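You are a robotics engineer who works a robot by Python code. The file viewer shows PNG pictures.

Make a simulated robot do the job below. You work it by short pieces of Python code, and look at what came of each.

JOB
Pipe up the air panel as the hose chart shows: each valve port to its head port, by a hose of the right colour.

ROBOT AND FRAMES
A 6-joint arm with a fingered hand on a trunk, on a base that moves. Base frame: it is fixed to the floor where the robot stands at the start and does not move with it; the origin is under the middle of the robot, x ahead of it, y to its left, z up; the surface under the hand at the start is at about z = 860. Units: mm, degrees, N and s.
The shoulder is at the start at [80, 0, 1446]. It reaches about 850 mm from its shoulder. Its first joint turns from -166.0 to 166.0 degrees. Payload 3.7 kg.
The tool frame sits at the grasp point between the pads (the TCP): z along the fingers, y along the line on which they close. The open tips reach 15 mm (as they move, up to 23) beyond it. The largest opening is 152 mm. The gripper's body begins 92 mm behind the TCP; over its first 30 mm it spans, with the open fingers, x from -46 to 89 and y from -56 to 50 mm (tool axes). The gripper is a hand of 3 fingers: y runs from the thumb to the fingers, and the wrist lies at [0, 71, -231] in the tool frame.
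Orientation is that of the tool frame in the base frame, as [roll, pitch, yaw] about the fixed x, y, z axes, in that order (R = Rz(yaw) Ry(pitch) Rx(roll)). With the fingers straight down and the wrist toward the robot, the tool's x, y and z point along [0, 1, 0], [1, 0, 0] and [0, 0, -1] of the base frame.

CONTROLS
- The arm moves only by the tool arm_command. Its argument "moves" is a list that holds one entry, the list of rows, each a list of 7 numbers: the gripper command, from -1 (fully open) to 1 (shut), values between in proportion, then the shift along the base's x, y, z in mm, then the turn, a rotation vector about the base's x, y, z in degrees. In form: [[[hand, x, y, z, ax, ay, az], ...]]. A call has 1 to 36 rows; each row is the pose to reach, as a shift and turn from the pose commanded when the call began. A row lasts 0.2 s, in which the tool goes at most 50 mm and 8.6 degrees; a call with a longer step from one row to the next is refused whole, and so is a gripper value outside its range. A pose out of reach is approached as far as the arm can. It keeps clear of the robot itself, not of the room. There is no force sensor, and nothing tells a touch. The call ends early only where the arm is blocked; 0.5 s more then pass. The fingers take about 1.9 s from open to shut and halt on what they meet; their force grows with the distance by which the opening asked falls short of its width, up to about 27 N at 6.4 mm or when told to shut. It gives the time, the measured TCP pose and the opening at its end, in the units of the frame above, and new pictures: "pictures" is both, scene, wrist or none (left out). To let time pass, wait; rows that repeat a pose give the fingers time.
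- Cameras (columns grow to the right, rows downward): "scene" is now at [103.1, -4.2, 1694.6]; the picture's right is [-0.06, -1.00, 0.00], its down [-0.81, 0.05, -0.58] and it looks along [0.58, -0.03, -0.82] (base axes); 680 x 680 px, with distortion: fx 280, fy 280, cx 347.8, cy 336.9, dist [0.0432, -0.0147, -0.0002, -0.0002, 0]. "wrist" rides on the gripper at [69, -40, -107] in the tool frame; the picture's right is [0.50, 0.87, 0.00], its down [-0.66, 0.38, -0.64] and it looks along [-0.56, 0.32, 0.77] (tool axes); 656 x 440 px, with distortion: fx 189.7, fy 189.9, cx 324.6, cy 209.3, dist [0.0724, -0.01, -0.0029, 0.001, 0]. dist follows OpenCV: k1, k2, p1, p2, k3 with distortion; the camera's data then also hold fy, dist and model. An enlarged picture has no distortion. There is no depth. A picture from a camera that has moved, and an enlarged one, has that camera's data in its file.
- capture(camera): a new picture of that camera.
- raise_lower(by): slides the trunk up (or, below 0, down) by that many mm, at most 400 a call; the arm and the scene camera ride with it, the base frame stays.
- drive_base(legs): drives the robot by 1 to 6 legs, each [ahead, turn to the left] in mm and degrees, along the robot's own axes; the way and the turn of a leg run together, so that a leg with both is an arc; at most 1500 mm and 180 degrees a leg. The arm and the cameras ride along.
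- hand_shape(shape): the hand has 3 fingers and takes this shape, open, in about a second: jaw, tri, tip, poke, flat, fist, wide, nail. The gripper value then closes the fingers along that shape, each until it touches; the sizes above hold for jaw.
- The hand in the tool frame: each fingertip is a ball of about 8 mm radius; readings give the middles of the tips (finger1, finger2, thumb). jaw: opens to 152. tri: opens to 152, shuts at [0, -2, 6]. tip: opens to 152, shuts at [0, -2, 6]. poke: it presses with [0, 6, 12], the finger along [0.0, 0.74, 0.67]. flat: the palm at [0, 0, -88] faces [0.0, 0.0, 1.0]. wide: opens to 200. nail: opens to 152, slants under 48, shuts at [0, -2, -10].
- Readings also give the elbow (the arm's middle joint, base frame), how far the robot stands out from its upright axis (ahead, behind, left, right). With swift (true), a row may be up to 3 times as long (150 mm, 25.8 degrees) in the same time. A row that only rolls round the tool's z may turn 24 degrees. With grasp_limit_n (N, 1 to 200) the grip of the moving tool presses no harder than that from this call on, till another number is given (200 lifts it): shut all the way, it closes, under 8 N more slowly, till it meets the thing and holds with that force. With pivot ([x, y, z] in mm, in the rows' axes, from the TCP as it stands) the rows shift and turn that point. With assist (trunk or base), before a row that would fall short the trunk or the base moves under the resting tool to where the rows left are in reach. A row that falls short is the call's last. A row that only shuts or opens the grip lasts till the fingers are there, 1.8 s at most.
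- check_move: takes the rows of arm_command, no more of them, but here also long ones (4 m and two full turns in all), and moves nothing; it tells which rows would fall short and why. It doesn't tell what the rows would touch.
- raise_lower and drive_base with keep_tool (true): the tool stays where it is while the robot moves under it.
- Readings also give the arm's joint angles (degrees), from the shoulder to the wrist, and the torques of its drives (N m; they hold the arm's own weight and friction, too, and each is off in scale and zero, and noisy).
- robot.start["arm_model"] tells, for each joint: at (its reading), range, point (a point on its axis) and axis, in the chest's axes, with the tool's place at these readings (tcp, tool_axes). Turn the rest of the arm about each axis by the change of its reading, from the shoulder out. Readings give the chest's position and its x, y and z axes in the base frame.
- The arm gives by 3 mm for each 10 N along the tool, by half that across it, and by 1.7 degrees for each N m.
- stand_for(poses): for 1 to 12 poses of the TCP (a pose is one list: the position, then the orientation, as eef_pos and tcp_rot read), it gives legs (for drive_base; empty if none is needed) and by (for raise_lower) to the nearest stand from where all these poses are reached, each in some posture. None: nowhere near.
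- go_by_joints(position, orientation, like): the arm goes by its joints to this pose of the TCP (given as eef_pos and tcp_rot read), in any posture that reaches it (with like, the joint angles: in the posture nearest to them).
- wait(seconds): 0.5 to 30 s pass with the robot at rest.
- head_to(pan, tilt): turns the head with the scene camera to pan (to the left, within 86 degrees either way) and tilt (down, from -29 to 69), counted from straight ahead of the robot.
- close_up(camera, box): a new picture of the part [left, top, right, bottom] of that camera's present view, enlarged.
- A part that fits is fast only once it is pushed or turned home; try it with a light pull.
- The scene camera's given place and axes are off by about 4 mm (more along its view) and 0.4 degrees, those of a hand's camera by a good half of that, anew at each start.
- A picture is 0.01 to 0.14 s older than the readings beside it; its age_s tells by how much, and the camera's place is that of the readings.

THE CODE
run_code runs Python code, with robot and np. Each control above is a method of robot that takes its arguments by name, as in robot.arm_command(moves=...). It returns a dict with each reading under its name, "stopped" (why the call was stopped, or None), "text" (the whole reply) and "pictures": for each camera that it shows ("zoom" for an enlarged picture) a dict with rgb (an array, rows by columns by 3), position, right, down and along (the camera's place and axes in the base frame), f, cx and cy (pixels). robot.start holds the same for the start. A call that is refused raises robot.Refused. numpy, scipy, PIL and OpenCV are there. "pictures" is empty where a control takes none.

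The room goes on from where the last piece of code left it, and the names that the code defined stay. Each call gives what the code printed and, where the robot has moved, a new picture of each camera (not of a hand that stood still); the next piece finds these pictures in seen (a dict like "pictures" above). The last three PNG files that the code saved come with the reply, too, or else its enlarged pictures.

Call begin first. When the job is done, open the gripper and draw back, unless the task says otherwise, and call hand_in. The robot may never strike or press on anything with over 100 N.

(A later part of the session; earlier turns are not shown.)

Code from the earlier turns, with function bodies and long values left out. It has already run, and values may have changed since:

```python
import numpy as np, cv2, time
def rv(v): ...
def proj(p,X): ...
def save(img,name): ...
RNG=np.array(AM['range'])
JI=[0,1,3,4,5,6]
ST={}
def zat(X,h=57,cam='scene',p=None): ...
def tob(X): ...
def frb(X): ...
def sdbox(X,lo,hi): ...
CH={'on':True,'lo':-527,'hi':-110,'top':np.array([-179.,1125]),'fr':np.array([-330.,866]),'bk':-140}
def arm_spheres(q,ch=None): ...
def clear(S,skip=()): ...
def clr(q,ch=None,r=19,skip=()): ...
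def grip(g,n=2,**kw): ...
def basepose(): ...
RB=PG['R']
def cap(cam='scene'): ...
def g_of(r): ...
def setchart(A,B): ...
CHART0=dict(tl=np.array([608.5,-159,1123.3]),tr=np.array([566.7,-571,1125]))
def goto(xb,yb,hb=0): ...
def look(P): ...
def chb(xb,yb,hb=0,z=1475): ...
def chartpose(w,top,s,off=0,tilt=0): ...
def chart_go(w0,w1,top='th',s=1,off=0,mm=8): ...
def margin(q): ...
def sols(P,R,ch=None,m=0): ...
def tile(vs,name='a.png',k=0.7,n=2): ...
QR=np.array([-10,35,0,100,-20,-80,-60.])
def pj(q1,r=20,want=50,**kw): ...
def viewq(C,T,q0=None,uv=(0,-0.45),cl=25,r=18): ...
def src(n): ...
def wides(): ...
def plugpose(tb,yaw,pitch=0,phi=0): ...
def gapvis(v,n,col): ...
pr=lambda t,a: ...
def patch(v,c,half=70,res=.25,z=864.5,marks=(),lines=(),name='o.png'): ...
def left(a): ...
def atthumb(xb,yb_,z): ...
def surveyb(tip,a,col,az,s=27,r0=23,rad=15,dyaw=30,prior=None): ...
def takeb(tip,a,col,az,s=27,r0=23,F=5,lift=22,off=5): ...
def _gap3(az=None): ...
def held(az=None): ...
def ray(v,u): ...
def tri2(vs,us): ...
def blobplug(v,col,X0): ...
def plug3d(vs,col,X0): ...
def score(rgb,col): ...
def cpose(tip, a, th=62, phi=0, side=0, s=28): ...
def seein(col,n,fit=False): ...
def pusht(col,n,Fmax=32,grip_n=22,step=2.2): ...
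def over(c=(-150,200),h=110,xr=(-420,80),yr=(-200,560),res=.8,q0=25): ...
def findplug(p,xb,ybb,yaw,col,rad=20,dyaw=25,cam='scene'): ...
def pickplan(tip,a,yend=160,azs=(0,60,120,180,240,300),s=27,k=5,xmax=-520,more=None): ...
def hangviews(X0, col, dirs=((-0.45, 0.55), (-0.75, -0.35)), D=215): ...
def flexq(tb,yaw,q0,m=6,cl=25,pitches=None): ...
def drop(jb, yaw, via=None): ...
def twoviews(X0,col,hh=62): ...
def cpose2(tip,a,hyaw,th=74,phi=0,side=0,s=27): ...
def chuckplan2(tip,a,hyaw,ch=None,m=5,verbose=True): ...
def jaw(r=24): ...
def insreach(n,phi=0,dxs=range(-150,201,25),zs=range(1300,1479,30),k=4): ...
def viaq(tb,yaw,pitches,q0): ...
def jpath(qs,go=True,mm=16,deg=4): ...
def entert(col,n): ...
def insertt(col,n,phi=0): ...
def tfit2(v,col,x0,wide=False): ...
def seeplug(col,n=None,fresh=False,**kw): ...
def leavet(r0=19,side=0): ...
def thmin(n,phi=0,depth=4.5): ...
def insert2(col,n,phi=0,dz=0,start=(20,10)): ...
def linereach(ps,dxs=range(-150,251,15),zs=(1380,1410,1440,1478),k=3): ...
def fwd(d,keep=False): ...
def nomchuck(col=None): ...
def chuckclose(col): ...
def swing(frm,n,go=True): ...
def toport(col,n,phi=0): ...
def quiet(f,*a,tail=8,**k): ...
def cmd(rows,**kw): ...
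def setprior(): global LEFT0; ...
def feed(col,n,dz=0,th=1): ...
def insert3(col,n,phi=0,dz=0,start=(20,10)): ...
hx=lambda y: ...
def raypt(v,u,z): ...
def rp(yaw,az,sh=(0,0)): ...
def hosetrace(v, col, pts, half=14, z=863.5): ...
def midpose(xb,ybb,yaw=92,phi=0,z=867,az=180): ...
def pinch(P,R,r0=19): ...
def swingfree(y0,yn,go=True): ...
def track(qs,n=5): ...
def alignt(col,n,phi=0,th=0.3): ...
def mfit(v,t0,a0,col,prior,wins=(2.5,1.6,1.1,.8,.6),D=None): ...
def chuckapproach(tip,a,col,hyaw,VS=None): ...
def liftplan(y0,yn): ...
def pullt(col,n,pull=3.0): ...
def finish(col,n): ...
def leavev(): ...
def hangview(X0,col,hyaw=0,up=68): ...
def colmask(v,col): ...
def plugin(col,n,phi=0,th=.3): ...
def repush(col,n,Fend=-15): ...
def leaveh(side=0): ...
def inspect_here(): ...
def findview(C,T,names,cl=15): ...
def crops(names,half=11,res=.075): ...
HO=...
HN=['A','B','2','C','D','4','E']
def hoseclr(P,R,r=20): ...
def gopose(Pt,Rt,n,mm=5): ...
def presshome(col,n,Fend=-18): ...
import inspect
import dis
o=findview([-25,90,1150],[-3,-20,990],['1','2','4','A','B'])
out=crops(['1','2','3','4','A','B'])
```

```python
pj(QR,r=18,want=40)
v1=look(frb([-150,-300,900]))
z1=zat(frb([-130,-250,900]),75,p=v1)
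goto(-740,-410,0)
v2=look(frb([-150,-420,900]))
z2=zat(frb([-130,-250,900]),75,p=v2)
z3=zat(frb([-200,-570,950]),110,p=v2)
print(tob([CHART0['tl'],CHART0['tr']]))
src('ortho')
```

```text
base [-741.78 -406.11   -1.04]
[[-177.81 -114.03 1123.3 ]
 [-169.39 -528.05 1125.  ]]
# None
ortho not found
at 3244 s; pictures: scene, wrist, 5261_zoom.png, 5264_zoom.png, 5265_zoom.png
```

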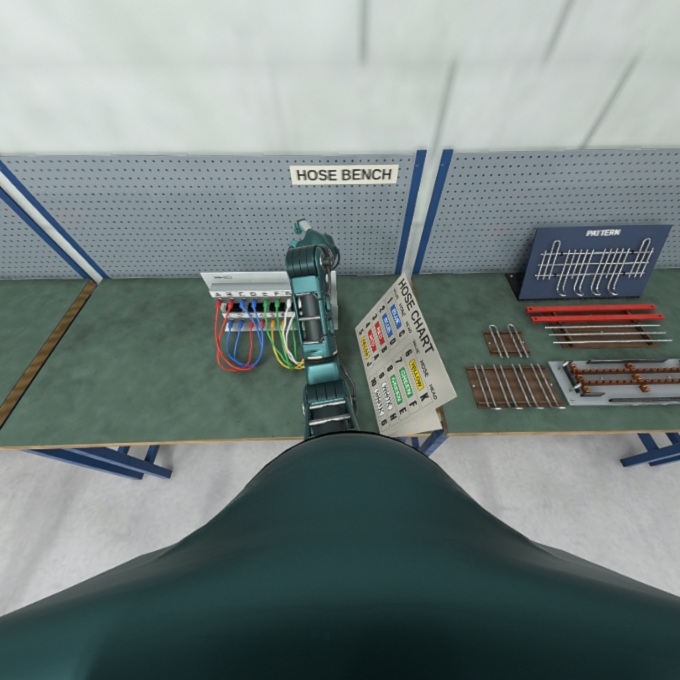

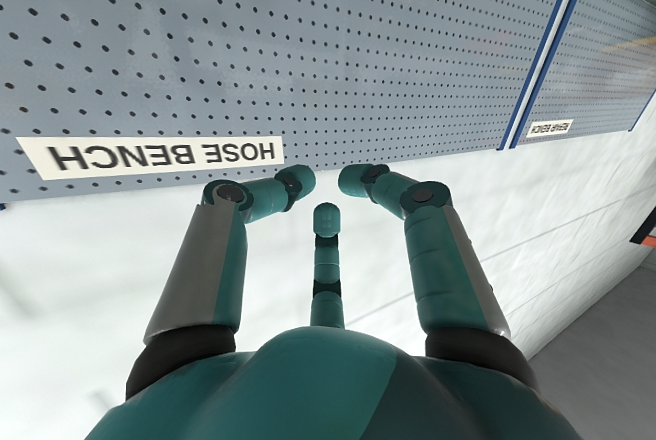

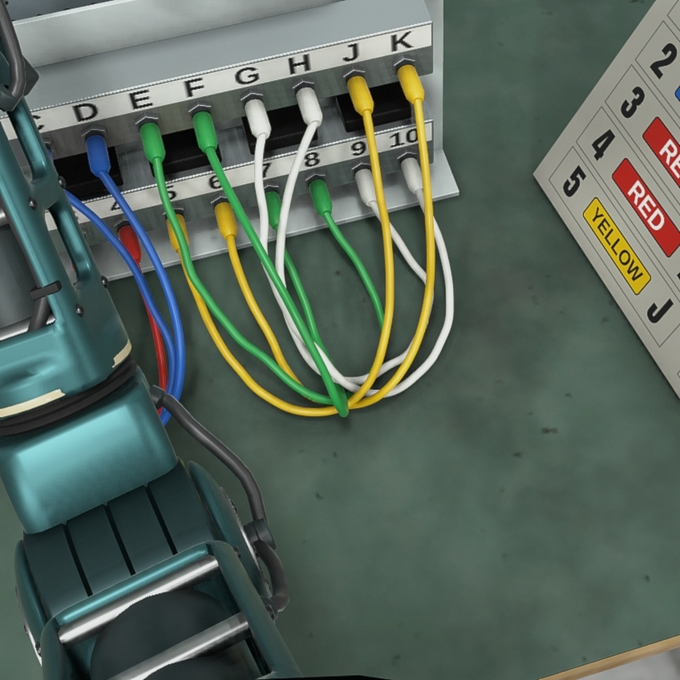

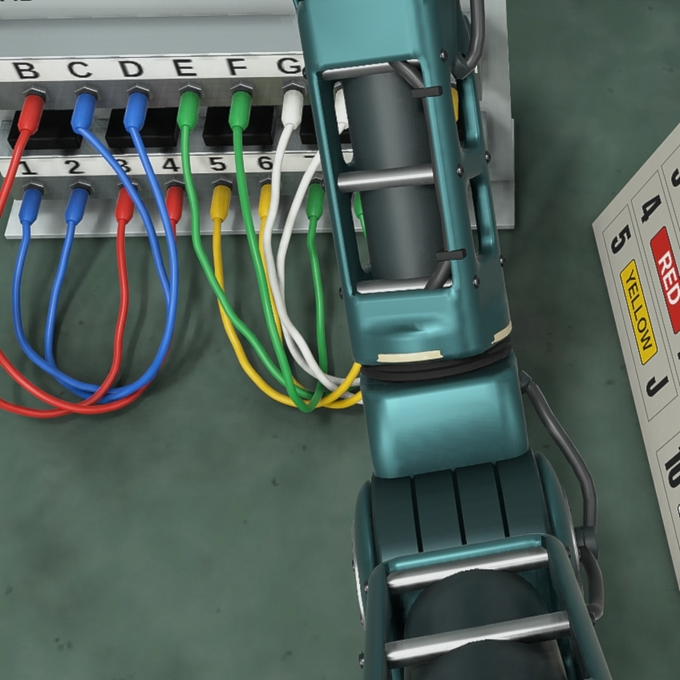

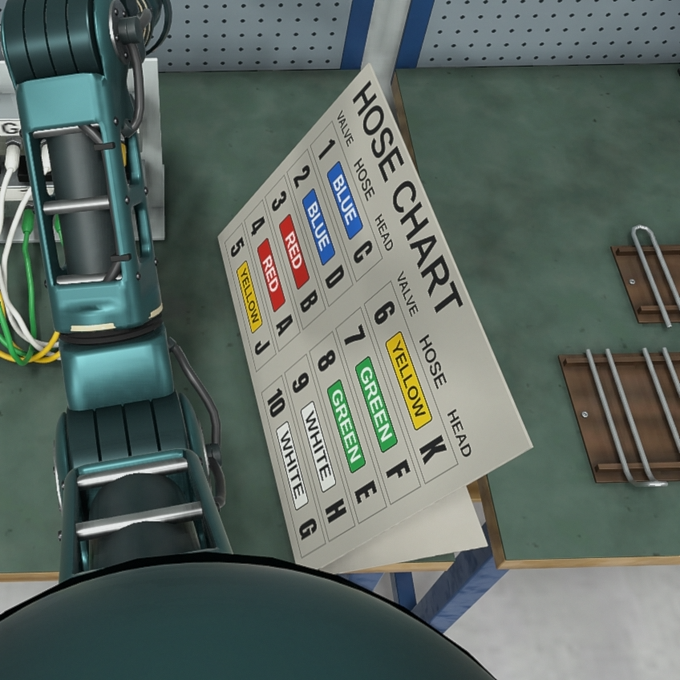

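```python
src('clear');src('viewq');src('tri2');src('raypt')
for n,h in zip(HN,HO): print(n,np.round(h).astype(int).tolist())
```

```text
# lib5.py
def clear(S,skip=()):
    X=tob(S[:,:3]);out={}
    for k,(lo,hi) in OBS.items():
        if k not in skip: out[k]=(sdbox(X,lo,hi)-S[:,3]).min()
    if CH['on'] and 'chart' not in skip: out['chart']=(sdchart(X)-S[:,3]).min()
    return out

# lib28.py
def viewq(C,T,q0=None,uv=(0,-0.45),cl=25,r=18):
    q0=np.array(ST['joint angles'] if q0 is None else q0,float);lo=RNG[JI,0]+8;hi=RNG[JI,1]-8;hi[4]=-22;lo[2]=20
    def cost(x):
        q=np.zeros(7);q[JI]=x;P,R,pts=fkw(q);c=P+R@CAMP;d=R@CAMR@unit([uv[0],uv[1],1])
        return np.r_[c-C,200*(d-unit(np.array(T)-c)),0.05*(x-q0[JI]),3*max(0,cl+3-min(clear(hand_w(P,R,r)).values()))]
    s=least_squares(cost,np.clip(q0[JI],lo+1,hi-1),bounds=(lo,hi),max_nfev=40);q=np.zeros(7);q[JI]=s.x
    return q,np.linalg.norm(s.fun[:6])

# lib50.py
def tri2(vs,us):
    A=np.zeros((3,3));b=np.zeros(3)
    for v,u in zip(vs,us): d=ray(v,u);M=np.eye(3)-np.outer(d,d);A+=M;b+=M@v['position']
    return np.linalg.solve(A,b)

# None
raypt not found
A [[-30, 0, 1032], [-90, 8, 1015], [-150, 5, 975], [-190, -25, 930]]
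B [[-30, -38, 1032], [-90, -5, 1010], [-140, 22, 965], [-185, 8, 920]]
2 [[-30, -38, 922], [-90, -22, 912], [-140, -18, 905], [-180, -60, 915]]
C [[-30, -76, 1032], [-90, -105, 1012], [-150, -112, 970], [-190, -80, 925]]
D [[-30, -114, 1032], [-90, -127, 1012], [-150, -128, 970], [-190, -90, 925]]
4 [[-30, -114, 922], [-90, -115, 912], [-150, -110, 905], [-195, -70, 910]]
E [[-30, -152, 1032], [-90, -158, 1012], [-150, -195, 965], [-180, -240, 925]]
at 3244 s; pictures: none, as the robot has not moved
```

```python
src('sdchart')
res=[]
for C in ([-330,-800,1260],[-250,-800,1280],[-400,-780,1230]):
  for uv in ((0,-0.5),(-0.7,-0.45),(0.7,-0.45)):
    for q0 in ((30,20,0,90,0,-60,0),(30,20,0,90,40,-60,90),(30,20,0,90,-40,-60,-90)):
        q,e=viewq(frb(C),frb([-190,-620,920]),q0=q0,uv=uv,cl=45)
        if e<15: res.append((round(e,1),C,uv,q.round(),clr(q,r=18)))
for r in res: print(r)
```

```text
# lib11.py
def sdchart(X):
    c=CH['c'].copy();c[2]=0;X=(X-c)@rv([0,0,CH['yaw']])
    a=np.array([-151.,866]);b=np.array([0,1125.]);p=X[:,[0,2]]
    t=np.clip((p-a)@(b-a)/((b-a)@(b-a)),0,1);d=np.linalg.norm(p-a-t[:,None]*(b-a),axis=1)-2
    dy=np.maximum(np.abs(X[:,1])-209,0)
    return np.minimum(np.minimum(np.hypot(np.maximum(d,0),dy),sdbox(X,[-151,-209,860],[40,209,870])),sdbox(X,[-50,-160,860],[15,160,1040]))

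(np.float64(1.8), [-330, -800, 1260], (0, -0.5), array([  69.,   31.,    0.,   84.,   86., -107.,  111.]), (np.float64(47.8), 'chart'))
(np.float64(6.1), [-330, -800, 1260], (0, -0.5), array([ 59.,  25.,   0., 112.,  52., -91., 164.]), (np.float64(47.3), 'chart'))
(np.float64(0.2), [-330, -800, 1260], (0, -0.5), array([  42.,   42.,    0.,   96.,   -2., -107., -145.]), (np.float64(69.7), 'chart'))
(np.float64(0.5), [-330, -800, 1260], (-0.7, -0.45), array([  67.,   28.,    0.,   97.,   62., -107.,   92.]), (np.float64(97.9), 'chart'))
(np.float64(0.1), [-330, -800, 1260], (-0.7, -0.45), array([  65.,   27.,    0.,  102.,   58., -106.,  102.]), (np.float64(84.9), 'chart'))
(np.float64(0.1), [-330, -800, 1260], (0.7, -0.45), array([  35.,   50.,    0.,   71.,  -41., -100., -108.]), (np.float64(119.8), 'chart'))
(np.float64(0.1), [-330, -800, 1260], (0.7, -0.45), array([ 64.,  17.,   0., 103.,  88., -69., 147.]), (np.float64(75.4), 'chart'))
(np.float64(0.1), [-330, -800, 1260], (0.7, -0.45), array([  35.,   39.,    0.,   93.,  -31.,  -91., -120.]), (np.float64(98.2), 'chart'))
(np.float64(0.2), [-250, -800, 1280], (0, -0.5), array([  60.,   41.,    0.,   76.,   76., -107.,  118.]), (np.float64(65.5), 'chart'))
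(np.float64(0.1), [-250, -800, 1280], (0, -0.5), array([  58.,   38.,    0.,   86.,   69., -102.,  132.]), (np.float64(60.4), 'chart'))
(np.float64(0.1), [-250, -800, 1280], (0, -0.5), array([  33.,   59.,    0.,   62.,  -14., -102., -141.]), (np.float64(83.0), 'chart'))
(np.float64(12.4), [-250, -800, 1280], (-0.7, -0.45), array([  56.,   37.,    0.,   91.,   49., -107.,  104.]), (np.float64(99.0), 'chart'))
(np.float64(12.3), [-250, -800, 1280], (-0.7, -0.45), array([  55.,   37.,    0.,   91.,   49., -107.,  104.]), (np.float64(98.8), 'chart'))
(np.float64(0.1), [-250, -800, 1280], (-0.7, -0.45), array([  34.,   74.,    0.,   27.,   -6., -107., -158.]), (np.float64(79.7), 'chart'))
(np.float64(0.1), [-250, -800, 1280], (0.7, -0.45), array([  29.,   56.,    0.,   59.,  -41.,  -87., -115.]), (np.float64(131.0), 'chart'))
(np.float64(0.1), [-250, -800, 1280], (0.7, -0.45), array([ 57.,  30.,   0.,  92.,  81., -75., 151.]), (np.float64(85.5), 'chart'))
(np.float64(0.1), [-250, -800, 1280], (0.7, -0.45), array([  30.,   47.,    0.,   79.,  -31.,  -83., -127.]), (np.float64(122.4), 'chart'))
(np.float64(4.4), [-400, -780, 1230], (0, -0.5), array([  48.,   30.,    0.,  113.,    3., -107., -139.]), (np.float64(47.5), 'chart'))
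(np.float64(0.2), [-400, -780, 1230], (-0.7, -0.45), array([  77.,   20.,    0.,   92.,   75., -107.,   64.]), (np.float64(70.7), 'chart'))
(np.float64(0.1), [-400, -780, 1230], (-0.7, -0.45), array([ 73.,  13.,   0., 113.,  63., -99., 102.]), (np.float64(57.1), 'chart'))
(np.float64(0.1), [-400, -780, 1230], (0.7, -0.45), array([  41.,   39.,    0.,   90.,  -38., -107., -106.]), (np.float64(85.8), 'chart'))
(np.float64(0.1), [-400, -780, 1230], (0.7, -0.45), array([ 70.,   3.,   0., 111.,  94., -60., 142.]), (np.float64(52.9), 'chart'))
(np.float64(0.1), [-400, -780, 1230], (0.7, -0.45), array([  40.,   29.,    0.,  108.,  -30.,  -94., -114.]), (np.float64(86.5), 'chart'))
at 3244 s; pictures: none, as the robot has not moved
```

```python
q=np.array([35,50,0,71,-41,-100,-108.])
pj(q,r=18,want=60)
w1=cap('wrist');zb1=zat(frb([-190,-620,930]),170,'wrist',p=w1)
v3=look(frb([-130,-250,900]));z3=zat(frb([-130,-250,900]),75,p=v3)
```

```text
at 3250 s; pictures: scene, wrist, 5270_zoom.png, 5272_zoom.png
```

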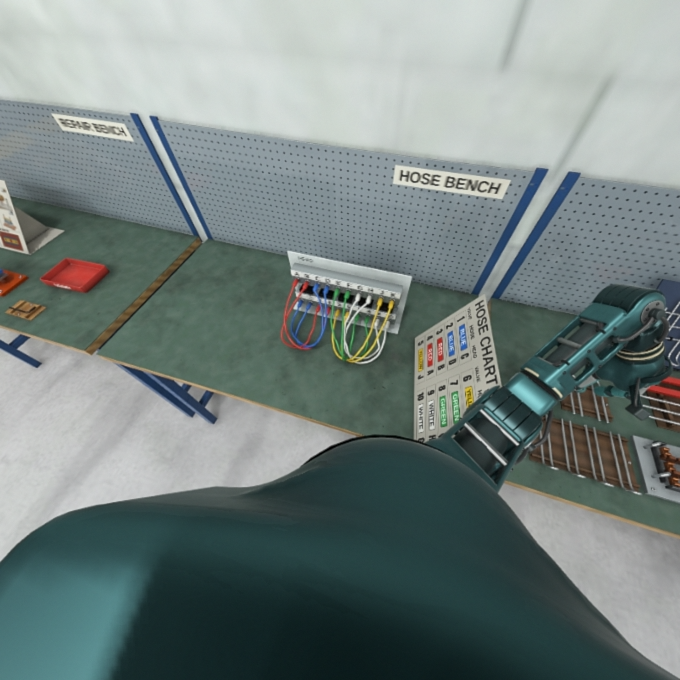

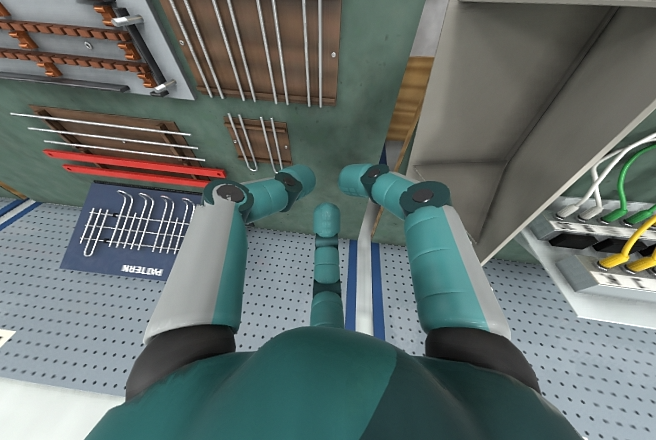

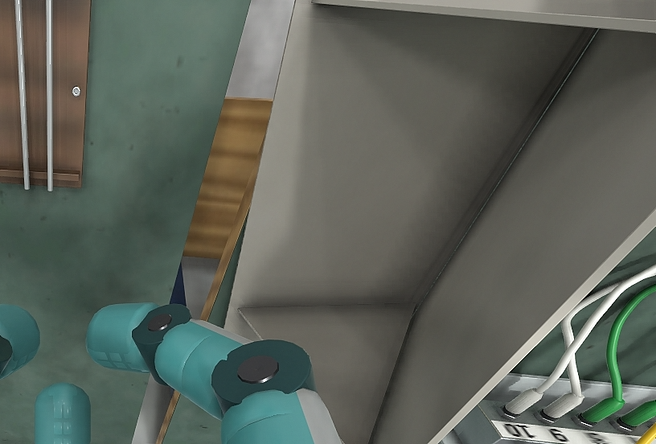

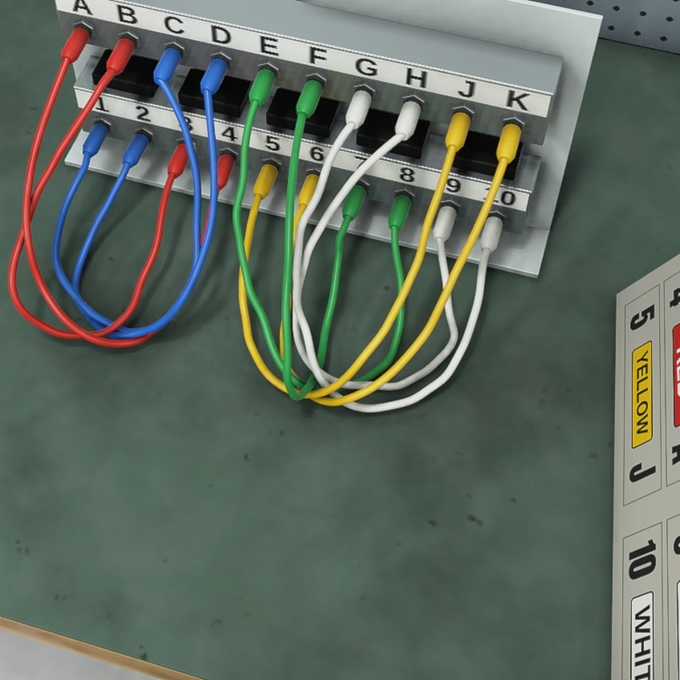

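```python
def tochart(X):
    c=CH['c'].copy();c[2]=0;return (np.atleast_2d(X)-c)@rv([0,0,CH['yaw']])
for nm,uv in dict(nearrear=(313,3),farrear=(239,309),farfront=(415,304),edge1=(295,0),edge2=(224,315),junction=(597,30)).items():
    X=raypt(zb1,uv,864);print(nm,np.round(X),tochart(X).round() if abs(X[2]-864)<1 else '')
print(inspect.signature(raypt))
# loops
for nm,a,b in (('green tip',(344,413),(296,396)),('yellow cross',(352,405),(318,397))):
    X=tri2([z1,z3],[a,b]);print(nm,tob(X).round())
print(z1['position'],z3['position'])
```

```text
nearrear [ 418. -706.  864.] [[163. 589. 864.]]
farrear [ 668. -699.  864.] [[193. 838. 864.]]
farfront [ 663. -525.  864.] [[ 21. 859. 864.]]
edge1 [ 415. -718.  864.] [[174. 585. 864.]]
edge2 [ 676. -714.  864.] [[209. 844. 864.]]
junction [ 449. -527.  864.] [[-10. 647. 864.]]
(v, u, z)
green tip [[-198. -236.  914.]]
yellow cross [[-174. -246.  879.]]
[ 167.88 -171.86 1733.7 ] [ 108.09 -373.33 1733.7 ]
at 3250 s; pictures: none, as the robot has not moved
```

```python
for nm,uv in dict(nearrear=(313,3),farrear=(239,309),farfront=(415,304),edge1=(295,0),edge2=(224,315),junction=(597,30)).items():
    X=tob(raypt(zb1,uv,864));print(nm,np.round(X),tochart(X).round())
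# chart corners from the scene view v2 zoom (z3 of last call was replaced), take again
v4=look(frb([-200,-560,950]));z4=zat(frb([-200,-570,950]),110,p=v4)
tile([z1,z3],'two.png',k=1.0)
```

```text
nearrear [[-301. -680.  864.]] [[  29. -117.  864.]]
farrear [[ -53. -643.  864.]] [[ 29. 133. 864.]]
farfront [[ -79. -471.  864.]] [[-145.  133.  864.]]
edge1 [[-302. -692.  864.]] [[  41. -120.  864.]]
edge2 [[ -43. -656.  864.]] [[ 44. 141. 864.]]
junction [[-292. -499.  864.]] [[-149.  -81.  864.]]
at 3251 s; pictures: scene, wrist, two.png
```

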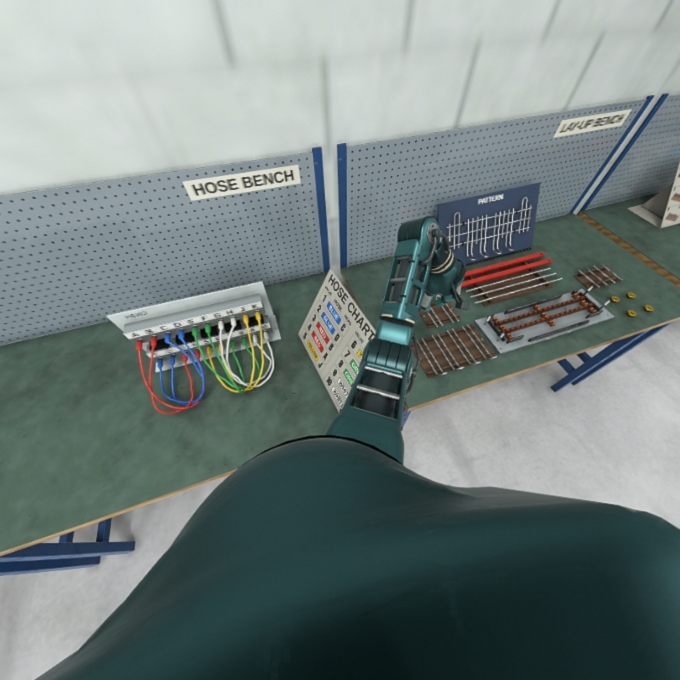

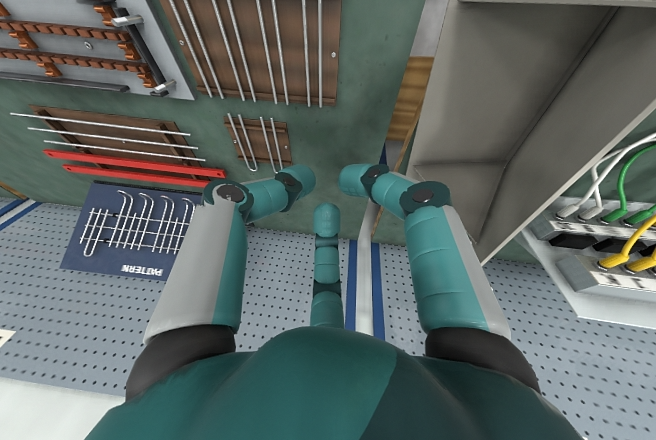

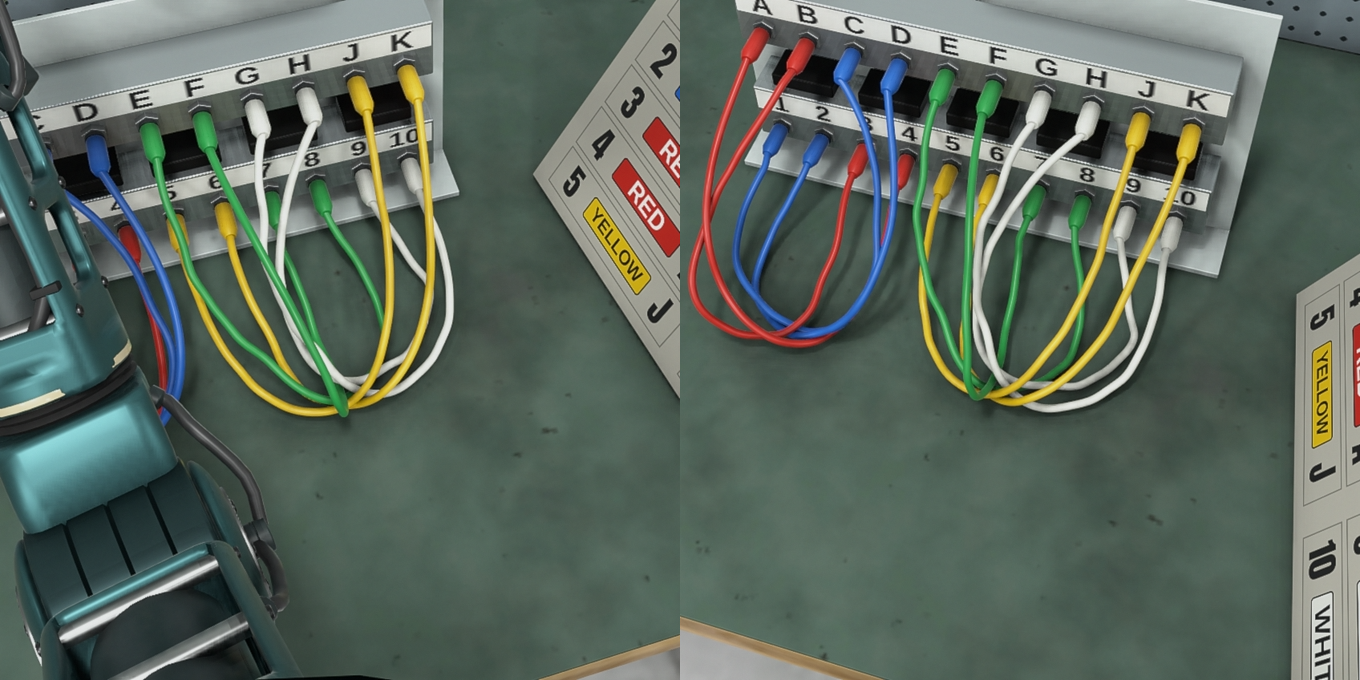

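```python
pj(QR,r=18,want=60)
v4=look(frb([-200,-620,900]));z4=zat(frb([-200,-650,900]),130,p=v4)
save(z4['rgb'],'z4.png')
```

```text
at 3257 s; pictures: scene, wrist, z4.png
```

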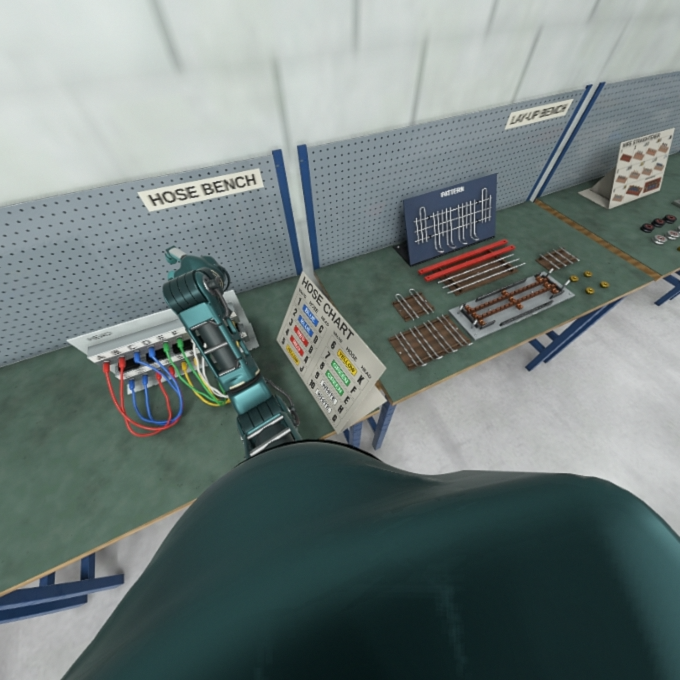

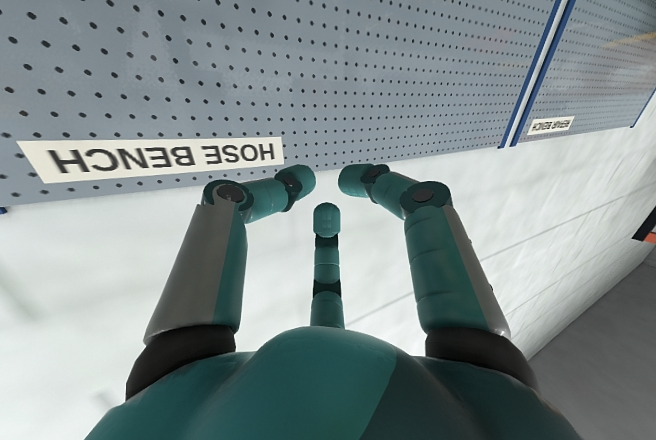

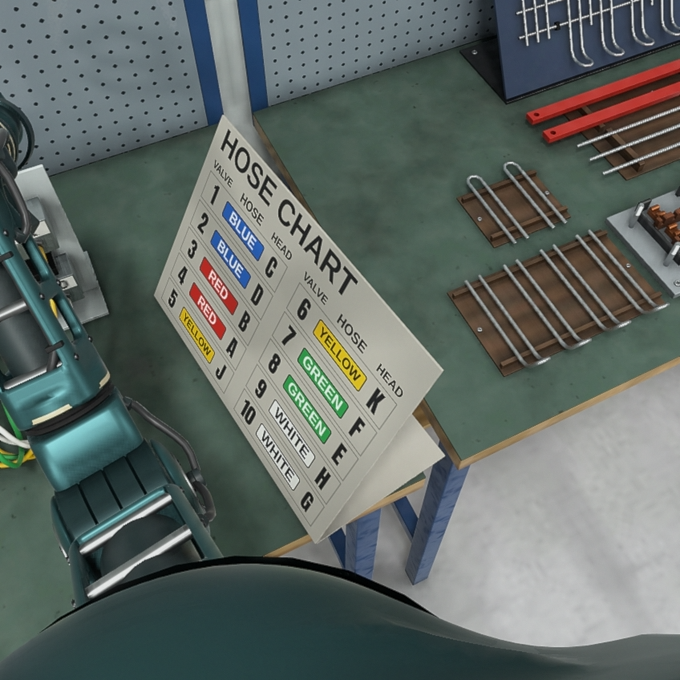

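```python
for nm,uv,zz in (('tl',(223,115),1125),('tr',(444,371),1125),('bl',(154,293),864),('br',(317,543),864),('footrr',(445,456),864),('nb corner',(463,461),860),('nb edge',(255,112),860),('board1',(446,293),862),('board2',(503,376),862),('board3',(457,198),862),('board4',(493,247),862),('pfoot',(109,314),864),('front',(290,545),860),('front2',(400,490),860)):
    X=tob(raypt(z4,uv,zz));print(nm,np.round(X),tochart(X).round())
```

```text
tl [[  22. -601. 1125.]] [[  -1.  215. 1125.]]
tr [[-394. -665. 1125.]] [[  -0. -207. 1125.]]
bl [[   5. -453.  864.]] [[-150.  219.  864.]]
br [[-416. -517.  864.]] [[-150. -206.  864.]]
footrr [[-388. -704.  864.]] [[  39. -207.  864.]]
nb corner [[-402. -722.  860.]] [[  55. -223.  860.]]
nb edge [[ 299. -725.  860.]] [[163. 469. 860.]]
board1 [[-175. -830.  862.]] [[196. -15. 862.]]
board2 [[-324. -830.  862.]] [[ 174. -162.  862.]]
board3 [[ -25. -937.  862.]] [[324. 117. 862.]]
board4 [[-133. -936.  862.]] [[307.  11. 862.]]
pfoot [[  -3. -385.  864.]] [[-218.  222.  864.]]
front [[-403. -488.  860.]] [[-176. -189.  860.]]
front2 [[-401. -634.  860.]] [[ -32. -209.  860.]]
at 3257 s; pictures: none, as the robot has not moved
```

```python
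def curve3(va,A,vb,B):
    B=np.array(B,float);Bd=np.vstack([np.linspace(a,b,20) for a,b in zip(B,B[1:])]);o=[]
    for u in A:
        best=[]
        for z in np.arange(862,1040,1.):
            X=raypt(va,u,z);d=np.linalg.norm(Bd-proj(vb,X),axis=1).min();best.append((d,z,X))
        d,z,X=min(best,key=lambda t:t[0]);o.append(tob(X)[0]);print(u,round(d,1),tob(X).round())
    return np.array(o)
W=curve3(z3,[(487,265),(478,320),(455,370),(425,397),(380,408),(348,404)],z1,[(418,195),(432,230),(446,270),(451,305),(440,345),(412,378),(385,393),(360,392),(340,385)])
Y=curve3(z3,[(490,200),(465,260),(435,315),(400,362),(360,395),(325,402),(290,394),(262,372),(245,330)],z1,[(420,100),(428,170),(431,250),(425,320),(400,370),(370,398),(340,410),(300,410),(260,395),(225,355),(200,310)])
```

```text
(487, 265) 0.4 [[ -25. -345.  898.]]
(478, 320) 1.0 [[ -68. -349.  880.]]
(455, 370) 0.5 [[-113. -342.  870.]]
(425, 397) 1.1 [[-139. -324.  862.]]
(380, 408) 0.4 [[-159. -293.  862.]]
(348, 404) 0.1 [[-175. -271.  884.]]
(490, 200) 1.1 [[ -54. -340. 1014.]]
(465, 260) 1.5 [[ -89. -333.  983.]]
(435, 315) 0.8 [[-127. -321.  960.]]
(400, 362) 0.1 [[-160. -305.  938.]]
(360, 395) 0.2 [[-168. -278.  890.]]
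(325, 402) 0.1 [[-167. -250.  863.]]
(290, 394) 2.5 [[-201. -233.  923.]]
(262, 372) 0.4 [[-181. -204.  908.]]
(245, 330) 0.6 [[-138. -176.  891.]]
at 3257 s; pictures: none, as the robot has not moved
```

```python
LO=np.vstack([W[:,:2],Y[:,:2],[[-198,-236],[-195,-70],[-190,-90],[-150,-128],[0,-386],[60,-386],[122,-386],[0,-350]]])
def chclr(w):
    Rw=rv([0,0,w[2]])[:2,:2];p=(LO-w[:2])@Rw
    d=np.maximum(np.abs(p-[-54.5,0])-[96.5,211],0);ins=np.minimum((np.abs(p-[-54.5,0])-[96.5,211]).max(1),0)
    c=(np.linalg.norm(d,axis=1)+ins).min()
    cs=np.array([[42,-211],[-151,-211],[42,211],[-151,211]])@Rw.T+w[:2]
    com=np.array([-62,0])@Rw.T+w[:2]
    return round(c),round(cs[:,1].min()),round(cs[:,0].min()),com.round()
for w in ([-186,-633,-81],[-215,-625,-81],[-245,-605,-72],[-270,-575,-60],[-280,-535,-45],[-275,-500,-30],[-262,-470,-15],[-255,-440,-5],[-250,-400,0],[-250,-321,1],[-200,-321,1]):
    print(w,chclr(np.array(w,float)))
dis.dis(chartpose)
```

```text
[-186, -633, -81] (65, -707, -418, array([-196., -572.]))
[-215, -625, -81] (64, -699, -447, array([-225., -564.]))
[-245, -605, -72] (53, -710, -492, array([-264., -546.]))
[-270, -575, -60] (28, -717, -528, array([-301., -521.]))
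[-280, -535, -45] (36, -714, -536, array([-324., -491.]))
[-275, -500, -30] (9, -704, -511, array([-329., -469.]))
[-262, -470, -15] (-1, -685, -462, array([-322., -454.]))
[-255, -440, -5] (-3, -654, -424, array([-317., -435.]))
[-250, -400, 0] (7, -611, -401, array([-312., -400.]))
[-250, -321, 1] (8, -535, -405, array([-312., -322.]))
[-200, -321, 1] (-42, -535, -355, array([-262., -322.]))
  9           RESUME                   0

 10           LOAD_GLOBAL              0 (RB)
              LOAD_GLOBAL              3 (rv + NULL)
              LOAD_CONST               1 (0)
              LOAD_CONST               1 (0)
              LOAD_FAST                0 (w)
              LOAD_CONST               2 (2)
              BINARY_SUBSCR
              BUILD_LIST               3
              CALL                     1
              BINARY_OP                4 (@)
              STORE_FAST               5 (Rc)
              LOAD_GLOBAL              5 (frameR + NULL)
              LOAD_FAST                5 (Rc)
              LOAD_GLOBAL              3 (rv + NULL)
              LOAD_CONST               1 (0)
              LOAD_FAST                4 (tilt)
              LOAD_CONST               1 (0)
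              BUILD_LIST               3
              CALL                     1
              BINARY_OP                4 (@)
              BUILD_LIST               0
              LOAD_CONST               3 ((0, 0, -1))
              LIST_EXTEND              1
              BINARY_OP                4 (@)
              LOAD_FAST                5 (Rc)
              LOAD_CONST               0 (None)
              LOAD_CONST               0 (None)
              BUILD_SLICE              2
              LOAD_CONST               1 (0)
              BUILD_TUPLE              2
              BINARY_SUBSCR
              LOAD_FAST                2 (s)
              BINARY_OP                5 (*)
              LOAD_FAST                1 (top)
              CALL                     3
              STORE_FAST               6 (R)

 11           LOAD_GLOBAL              7 (frb + NULL)
              LOAD_FAST                0 (w)
              LOAD_CONST               1 (0)
              BINARY_SUBSCR
              LOAD_FAST                0 (w)
              LOAD_CONST               4 (1)
              BINARY_SUBSCR
              LOAD_CONST               5 (1125)
              BUILD_LIST               3
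              CALL                     1
              LOAD_FAST                5 (Rc)
              LOAD_CONST               6 (-9)
              LOAD_FAST                3 (off)
              LOAD_CONST               7 (-15)
              BUILD_LIST               3
              BINARY_OP                4 (@)
              BINARY_OP                0 (+)
              LOAD_FAST                6 (R)
              LOAD_GLOBAL              9 (radial + NULL)
              LOAD_GLOBAL             10 (AZ)
              LOAD_FAST                1 (top)
              BINARY_SUBSCR
              CALL                     1
              LOAD_CONST               8 (3)
              BINARY_OP                5 (*)
              BUILD_LIST               0
              LOAD_CONST               9 ((0, 0, 6))
              LIST_EXTEND              1
              BINARY_OP                0 (+)
              BINARY_OP                4 (@)
              BINARY_OP               10 (-)
              STORE_FAST_LOAD_FAST   119 (P, P)
              LOAD_FAST                6 (R)
              BUILD_TUPLE              2
              RETURN_VALUE
at 3257 s; pictures: none, as the robot has not moved
```

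```python
def dens(A): return np.vstack([np.linspace(a,b,6) for a,b in zip(A,A[1:])])
H3=np.vstack([dens(W),dens(Y),[[-198,-236,914]]]+[dens(np.array(h,float)) for h in HO]+[[[0,-386,862],[60,-386,862],[50,-386,1100],[8,-366,930],[8,-366,1040]]])
g=[]
for s in np.linspace(0,1,30):
    for t in np.linspace(0,1,25):
        a=np.array([-151,866.]);b=np.array([29,866.]);c=np.array([-35,1065.])
        p=a+(b-a)*s*(1-t)+(c-a)*t
        g+= [[p[0],125,p[1]],[p[0],-125,p[1]]]
g=np.array(g)
from scipy.spatial import cKDTree
KT=cKDTree(g)
def chclr3(w):
    Rw=rv([0,0,w[2]]);X=(H3-[w[0],w[1],0])@Rw
    a=np.array([-151.,866]);b=np.array([0,1125.]);p=X[:,[0,2]]
    t=np.clip((p-a)@(b-a)/((b-a)@(b-a)),0,1);d=np.linalg.norm(p-a-t[:,None]*(b-a),axis=1)
    face=np.hypot(d,np.maximum(np.abs(X[:,1])-211,0)).min()
    return dict(face=round(face-3),foot=round(sdbox(X,[-151,-211,850],[42,211,866]).min()-3),brace=round(KT.query(X)[0].min()-3))
WP=np.array([[-186,-633,-81],[-215,-625,-81],[-245,-603,-72],[-268,-570,-60],[-275,-533,-45],[-272,-500,-30],[-260,-470,-15],[-250,-440,-5],[-245,-400,0],[-245,-321,1],[-222,-321,1],[-202,-321,1]],float)
for w in WP:
    P,R=chartpose(w,'th',1);s=sols(P,R,None,3)
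    print(w,chclr3(w),chclr(w)[1:],[ (q[JI].round().astype(int).tolist(),round(margin(q)),clear(arm_spheres(q),('chart',)).get('table').round()) for q in s])
```

```text
[-186. -633.  -81.] {'face': 62, 'foot': 62, 'brace': 113} (-707, -418, array([-196., -572.])) [([16, 40, 83, -36, -100, -130], 15, np.float64(316.0))]
[-215. -625.  -81.] {'face': 62, 'foot': 61, 'brace': 111} (-699, -447, array([-225., -564.])) [([16, 35, 92, -36, -103, -132], 12, np.float64(299.0))]
[-245. -603.  -72.] {'face': 47, 'foot': 47, 'brace': 96} (-708, -492, array([-264., -544.])) [([16, 28, 105, -33, -105, -141], 10, np.float64(281.0))]
[-268. -570.  -60.] {'face': 21, 'foot': 21, 'brace': 106} (-712, -526, array([-299., -516.])) [([13, 22, 116, -29, -106, -150], 9, np.float64(271.0))]
[-275. -533.  -45.] {'face': 37, 'foot': 30, 'brace': 114} (-712, -531, array([-319., -489.])) [([10, 19, 122, -22, -105, -159], 10, np.float64(267.0))]
[-272. -500.  -30.] {'face': 65, 'foot': 4, 'brace': 90} (-704, -508, array([-326., -469.])) [([8, 17, 125, -14, -104, -167], 5, np.float64(267.0))]
[-260. -470.  -15.] {'face': 100, 'foot': 2, 'brace': 66} (-685, -460, array([-320., -454.])) []
[-250. -440.   -5.] {'face': 125, 'foot': 16, 'brace': 53} (-654, -419, array([-312., -435.])) []
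[-245. -400.    0.] {'face': 137, 'foot': 27, 'brace': 42} (-611, -396, array([-307., -400.])) []
[-245. -321.    1.] {'face': 138, 'foot': 29, 'brace': 44} (-535, -400, array([-307., -322.])) []
[-222. -321.    1.] {'face': 118, 'foot': 9, 'brace': 25} (-535, -377, array([-284., -322.])) []
[-202. -321.    1.] {'face': 101, 'foot': -6, 'brace': 9} (-535, -357, array([-264., -322.])) []
at 3257 s; pictures: none, as the robot has not moved
```

```python
for tilt in (0,15):
  print('tilt',tilt)
  for w in WP:
    w=w+[0,0,0 if w[2]<-80 else 15]
    P,R=chartpose(w,'th',-1,0,tilt);s=sols(P,R,None,3)
    print(w,[ (q[JI].round().astype(int).tolist(),round(margin(q)),clr(q,r=12,skip=('chart',))) for q in s])
print(RNG)
P,R=chartpose(WP[0],'th',-1);print(tob(P),RB.T@R)
dis.dis(chart_go)
```

```text
tilt 0
[-186. -633.  -81.] []
[-215. -625.  -81.] []
[-245. -603.  -57.] []
[-268. -570.  -45.] []
[-275. -533.  -30.] []
[-272. -500.  -15.] []
[-260. -470.    0.] []
[-250. -440.   10.] []
[-245. -400.   15.] []
[-245. -321.   16.] []
[-222. -321.   16.] []
[-202. -321.   16.] []
tilt 15
[-186. -633.  -81.] []
[-215. -625.  -81.] []
[-245. -603.  -57.] []
[-268. -570.  -45.] []
[-275. -533.  -30.] []
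[-272. -500.  -15.] []
[-260. -470.    0.] []
[-250. -440.   10.] []
[-245. -400.   15.] []
[-245. -321.   16.] []
[-222. -321.   16.] []
[-202. -321.   16.] []
[[-164.  164.]
 [ -66.  124.]
 [   0.    0.]
 [   2.  147.]
 [-164.  164.]
 [-115.   55.]
 [-172.  172.]]
[[-186.94 -627.07 1116.  ]] [[ 0.99  0.16  0.  ]
 [ 0.16 -0.99  0.  ]
 [ 0.    0.   -1.  ]]
  3           RESUME                   0

  4           LOAD_GLOBAL              1 (int + NULL)
              LOAD_GLOBAL              3 (max + NULL)
              LOAD_CONST               1 (1)
              LOAD_GLOBAL              4 (np)
              LOAD_ATTR                6 (linalg)
              LOAD_ATTR                9 (norm + NULL|self)
              LOAD_FAST                1 (w1)
              LOAD_CONST               0 (None)
              LOAD_CONST               2 (2)
              BINARY_SLICE
              LOAD_FAST                0 (w0)
              LOAD_CONST               0 (None)
              LOAD_CONST               2 (2)
              BINARY_SLICE
              BINARY_OP               10 (-)
              CALL                     1
              LOAD_FAST                5 (mm)
              BINARY_OP               11 (/)
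              LOAD_GLOBAL             11 (abs + NULL)
              LOAD_FAST                1 (w1)
              LOAD_CONST               2 (2)
              BINARY_SUBSCR
              LOAD_FAST                0 (w0)
              LOAD_CONST               2 (2)
              BINARY_SUBSCR
              BINARY_OP               10 (-)
              CALL                     1
              LOAD_CONST               2 (2)
              BINARY_OP               11 (/)
              CALL                     3
              CALL                     1
              STORE_FAST               6 (n)
              LOAD_GLOBAL             13 (chartpose + NULL)
              LOAD_FAST_LOAD_FAST      2 (w0, top)
              LOAD_FAST_LOAD_FAST     52 (s, off)
              CALL                     4
              UNPACK_SEQUENCE          2
              STORE_FAST_STORE_FAST  120 (P0, R0)

  5           BUILD_LIST               0
              STORE_FAST               9 (rows)

  6           LOAD_GLOBAL              4 (np)
              LOAD_ATTR               15 (linspace + NULL|self)
              LOAD_FAST_LOAD_FAST      1 (w0, w1)
              LOAD_FAST                6 (n)
              LOAD_CONST               1 (1)
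              BINARY_OP                0 (+)
              CALL                     3
              LOAD_CONST               1 (1)
              LOAD_CONST               0 (None)
              BINARY_SLICE
              GET_ITER
      L1:     FOR_ITER                62 (to L2)
              STORE_FAST              10 (w)

  7           LOAD_GLOBAL             13 (chartpose + NULL)
              LOAD_FAST_LOAD_FAST    162 (w, top)
              LOAD_FAST_LOAD_FAST     52 (s, off)
              CALL                     4
              UNPACK_SEQUENCE          2
              STORE_FAST_STORE_FAST  188 (P, R)
              LOAD_FAST                9 (rows)
              LOAD_ATTR               17 (append + NULL|self)
              LOAD_CONST               1 (1)
              BUILD_LIST               1
              LOAD_FAST_LOAD_FAST    183 (P, P0)
              BINARY_OP               10 (-)
              LIST_EXTEND              1
              LOAD_GLOBAL             19 (torv + NULL)
              LOAD_FAST_LOAD_FAST    200 (R, R0)
              LOAD_ATTR               20 (T)
              BINARY_OP                4 (@)
              CALL                     1
              LIST_EXTEND              1
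              CALL                     1
              POP_TOP
              JUMP_BACKWARD           64 (to L1)

  6   L2:     END_FOR
              POP_TOP

  8           LOAD_GLOBAL             23 (cmd + NULL)
              LOAD_FAST                9 (rows)
              CALL                     1
              STORE_FAST              13 (r)
              LOAD_GLOBAL             25 (print + NULL)
              LOAD_FAST               13 (r)
              LOAD_CONST               3 ('eef_pos')
              BINARY_SUBSCR
              LOAD_FAST               13 (r)
              LOAD_CONST               4 ('tcp_rot')
              BINARY_SUBSCR
              LOAD_FAST               13 (r)
              LOAD_CONST               5 ('fingertips')
              BINARY_SUBSCR
              LOAD_FAST               13 (r)
              LOAD_CONST               6 ('grip_width')
              BINARY_SUBSCR
              CALL                     4
              POP_TOP
              RETURN_CONST             0 (None)
at 3257 s; pictures: none, as the robot has not moved
```

```python
WQ=[w+[0,0,k] for w in WP for k in ((0,) if w[2]<-80 else (0,17))]
for bx,by in ((-742,-406),(-790,-406),(-790,-330),(-830,-406),(-830,-300),(-790,-480),(-850,-480)):
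  ch=chb(bx,by,0,1478)
  for top in ('th','f1','f2'):
    for s in (1,-1):
      for tilt in (0,):
        ms=[]
        for w in WQ:
            P,R=chartpose(w,top,s,0,tilt);so=sols(P,R,ch,0);ms.append(round(max(map(margin,so))) if so else -1)
        if sum(m>2 for m in ms)>12: print(bx,by,top,s,tilt,ms)
```

```text
-790 -406 f1 -1 0 [-1, -1, -1, -1, -1, -1, -1, 1, -1, 5, 3, 9, 6, 12, 6, 13, 4, 10, 7, 13, 9, 16]
-790 -406 f2 -1 0 [-1, -1, 1, 16, 9, 15, 15, 10, 11, 5, 8, 1, 7, -1, 7, -1, 11, 4, 14, 7, 16, 9]
-790 -330 th 1 0 [29, 25, 22, 15, 20, 5, 9, -1, -1, -1, -1, 8, -1, 14, -1, 14, -1, 6, -1, 7, -1, 7]
-790 -330 f1 -1 0 [-1, -1, -1, 6, -1, 5, -1, 7, 4, 10, 8, 14, 11, 16, 11, 16, 7, 13, 9, 15, 12, 18]
-790 -330 f2 -1 0 [1, 1, 9, 25, 17, 16, 15, 10, 11, 4, 6, -1, 4, -1, 4, -1, 7, -1, 9, 2, 12, 5]
-830 -406 f1 -1 0 [-1, -1, -1, 3, -1, 2, -1, 4, 1, 8, 7, 14, 10, 17, 11, 17, 9, 16, 12, 19, 16, 22]
-830 -406 f2 -1 0 [-1, -1, 0, 16, 8, 20, 17, 15, 16, 10, 13, 6, 11, 4, 12, 5, 16, 9, 19, 12, 22, 15]
-830 -300 f1 -1 0 [-1, -1, -1, 17, 6, 13, 7, 14, 10, 17, 15, 21, 17, 21, 17, 20, 13, 19, 16, 22, 19, 25]
-830 -300 f2 -1 0 [4, 3, 11, 29, 20, 23, 21, 15, 16, 9, 12, 4, 9, 2, 8, 1, 10, 3, 13, 6, 16, 9]
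-790 -480 th 1 0 [15, 11, 9, 15, 9, 14, 11, 9, 13, 1, 6, -1, 0, -1, 0, -1, 8, -1, 7, -1, 7, -1]
-790 -480 f2 -1 0 [-1, -1, -1, 9, 1, 15, 9, 11, 13, 8, 11, 5, 10, 3, 11, 4, 16, 10, 19, 12, 21, 15]
-850 -480 th 1 0 [20, 20, 16, 22, 15, 20, 17, 11, 16, 2, 7, -1, 1, -1, 0, -1, 7, -1, 7, -1, 7, -1]
-850 -480 f1 -1 0 [-1, -1, -1, -1, -1, -1, -1, 1, -1, 6, 5, 12, 10, 17, 11, 18, 11, 18, 16, 22, 21, 26]
-850 -480 f2 -1 0 [-1, -1, -1, 9, 1, 16, 10, 18, 20, 15, 18, 12, 17, 11, 18, 12, 23, 17, 27, 21, 30, 25]
at 3257 s; pictures: none, as the robot has not moved
```

```python
res=[]
for bx in range(-940,-799,30):
  for by in range(-460,-219,40):
   for zt in (1478,):
    ch=chb(bx,by,0,zt)
    for top,s in (('f2',-1),('f1',-1),('th',1)):
        ms=[]
        for w in WQ[::1]:
            P,R=chartpose(w,top,s,0,0);so=sols(P,R,ch,0);ms.append(round(max(map(margin,so))) if so else -1)
            if ms[-1]<0: break
        if min(ms)>0: res.append((min(ms),bx,by,zt,top,s,ms))
res.sort(reverse=True)
for r in res[:6]: print(r)
```

```text
at 3257 s; pictures: none, as the robot has not moved
```

```python
for bx,by in ((-850,-340),(-880,-340),(-850,-300),(-820,-340),(-820,-280),(-800,-300)):
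  for zt in (1478,1440):
    ch=chb(bx,by,0,zt)
    for top,s in (('f2',-1),('th',1)):
        ms=[]
        for w in WQ:
            P,R=chartpose(w,top,s,0,0);so=sols(P,R,ch,0);ms.append(round(max(map(margin,so))) if so else -1)
        print(bx,by,zt,top,s,ms)
```

```text
-850 -340 1478 f2 -1 [-1, -1, 7, 24, 15, 25, 23, 18, 18, 12, 15, 8, 12, 5, 12, 5, 15, 8, 18, 11, 21, 15]
-850 -340 1478 th 1 [-1, 18, 29, 21, 26, 10, 14, -1, 3, -1, -1, 7, -1, 13, -1, 14, -1, 7, -1, 7, -1, 8]
-850 -340 1440 f2 -1 [-1, -1, 6, 22, 13, 19, 18, 13, 13, 7, 10, 3, 8, 1, 7, 1, 10, 3, 13, 7, 17, 10]
-850 -340 1440 th 1 [-1, 22, 24, 19, 20, 8, 12, -1, 2, -1, -1, 6, -1, 11, -1, 12, -1, 5, -1, 6, -1, 7]
-880 -340 1478 f2 -1 [-1, -1, 6, 25, 15, 30, 26, 22, 23, 17, 19, 13, 17, 11, 17, 10, 19, 12, 23, 17, 28, 17]
-880 -340 1478 th 1 [-1, -1, 27, 25, 29, 12, 16, -1, 5, -1, -1, 7, -1, 14, -1, 15, -1, 8, -1, 8, -1, 9]
-880 -340 1440 f2 -1 [-1, -1, 5, 23, 14, 25, 22, 17, 18, 12, 15, 8, 13, 6, 12, 6, 14, 8, 18, 12, 23, 18]
-880 -340 1440 th 1 [-1, -1, 29, 22, 25, 11, 14, -1, 4, -1, -1, 6, -1, 12, -1, 13, -1, 6, -1, 7, -1, 8]
-850 -300 1478 f2 -1 [-1, 3, 11, 29, 20, 27, 24, 18, 19, 12, 15, 7, 12, 5, 11, 4, 13, 6, 16, 9, 20, 13]
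-850 -300 1478 th 1 [-1, -1, 32, 19, 24, 7, 11, -1, -1, 0, -1, 11, 2, 18, 2, 18, -1, 11, -1, 11, -1, 12]
-850 -300 1440 f2 -1 [4, 2, 10, 27, 18, 21, 19, 14, 14, 8, 10, 3, 8, 1, 7, -1, 8, 1, 12, 5, 15, 9]
-850 -300 1440 th 1 [-1, 12, 29, 17, 21, 6, 9, -1, -1, -1, -1, 10, 1, 15, 1, 16, -1, 9, -1, 10, -1, 11]
-820 -340 1478 f2 -1 [-1, -1, 7, 24, 15, 20, 19, 13, 14, 8, 10, 3, 8, 1, 8, 0, 11, 4, 14, 7, 16, 9]
-820 -340 1478 th 1 [17, 29, 24, 18, 22, 8, 12, -1, 2, -1, -1, 7, -1, 13, -1, 13, -1, 6, -1, 7, -1, 7]
-820 -340 1440 f2 -1 [-1, -1, 6, 21, 13, 15, 13, 8, 9, 3, 6, -1, 4, -1, 3, -1, 6, -1, 9, 2, 12, 5]
-820 -340 1440 th 1 [21, 24, 19, 16, 16, 6, 10, -1, 1, -1, -1, 6, -1, 11, -1, 11, -1, 5, -1, 5, -1, 6]
-820 -280 1478 f2 -1 [7, 6, 14, 31, 22, 23, 21, 14, 15, 8, 10, 3, 7, -1, 6, -1, 8, 1, 11, 4, 14, 7]
-820 -280 1478 th 1 [-1, 20, 31, 15, 20, 3, 7, -1, -1, 3, -1, 13, 4, 19, 4, 19, -1, 12, -1, 13, -1, 13]
-820 -280 1440 f2 -1 [5, 5, 12, 27, 20, 18, 15, 10, 10, 4, 6, -1, 3, -1, 2, -1, 3, -1, 7, -1, 10, 3]
-820 -280 1440 th 1 [-1, 24, 26, 13, 17, 2, 6, -1, -1, 2, -1, 12, 3, 16, 3, 15, -1, 10, -1, 11, -1, 11]
-800 -300 1478 f2 -1 [4, 4, 12, 28, 20, 19, 17, 11, 12, 5, 7, -1, 5, -1, 4, -1, 6, -1, 9, 2, 12, 5]
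-800 -300 1478 th 1 [18, 31, 26, 14, 19, 3, 8, -1, -1, 2, -1, 12, 2, 17, 2, 17, -1, 10, -1, 10, -1, 11]
-800 -300 1440 f2 -1 [3, 3, 10, 22, 18, 14, 12, 6, 7, 1, 3, -1, 0, -1, -1, -1, 2, -1, 5, -1, 7, 0]
-800 -300 1440 th 1 [22, 26, 21, 12, 17, 2, 6, -1, -1, 1, -1, 10, 1, 13, 1, 12, -1, 8, -1, 8, -1, 9]
at 3257 s; pictures: none, as the robot has not moved
```

```python
A=raypt(z4,(223,115),1125);B=raypt(z4,(444,371),1125);setchart(A,B);print(CH['c'],CH['yaw'])
q=np.array(ST['joint angles'],float);x,y,h=basepose()
m=min(clr(q,chb(x+(-810-x)*t,y+(-340-y)*t,hh,1478),18) for t in (0,.5,1) for hh in range(-50,5,5));print(m)
if m[0]>40: goto(-810,-340,0)
```

```text
[-185.9  -632.51 1125.  ] -81.26815586302295
(np.float64(80.0), 'chart')
base [-811.15 -342.04   -0.14]
at 3263 s; pictures: scene, wrist
```

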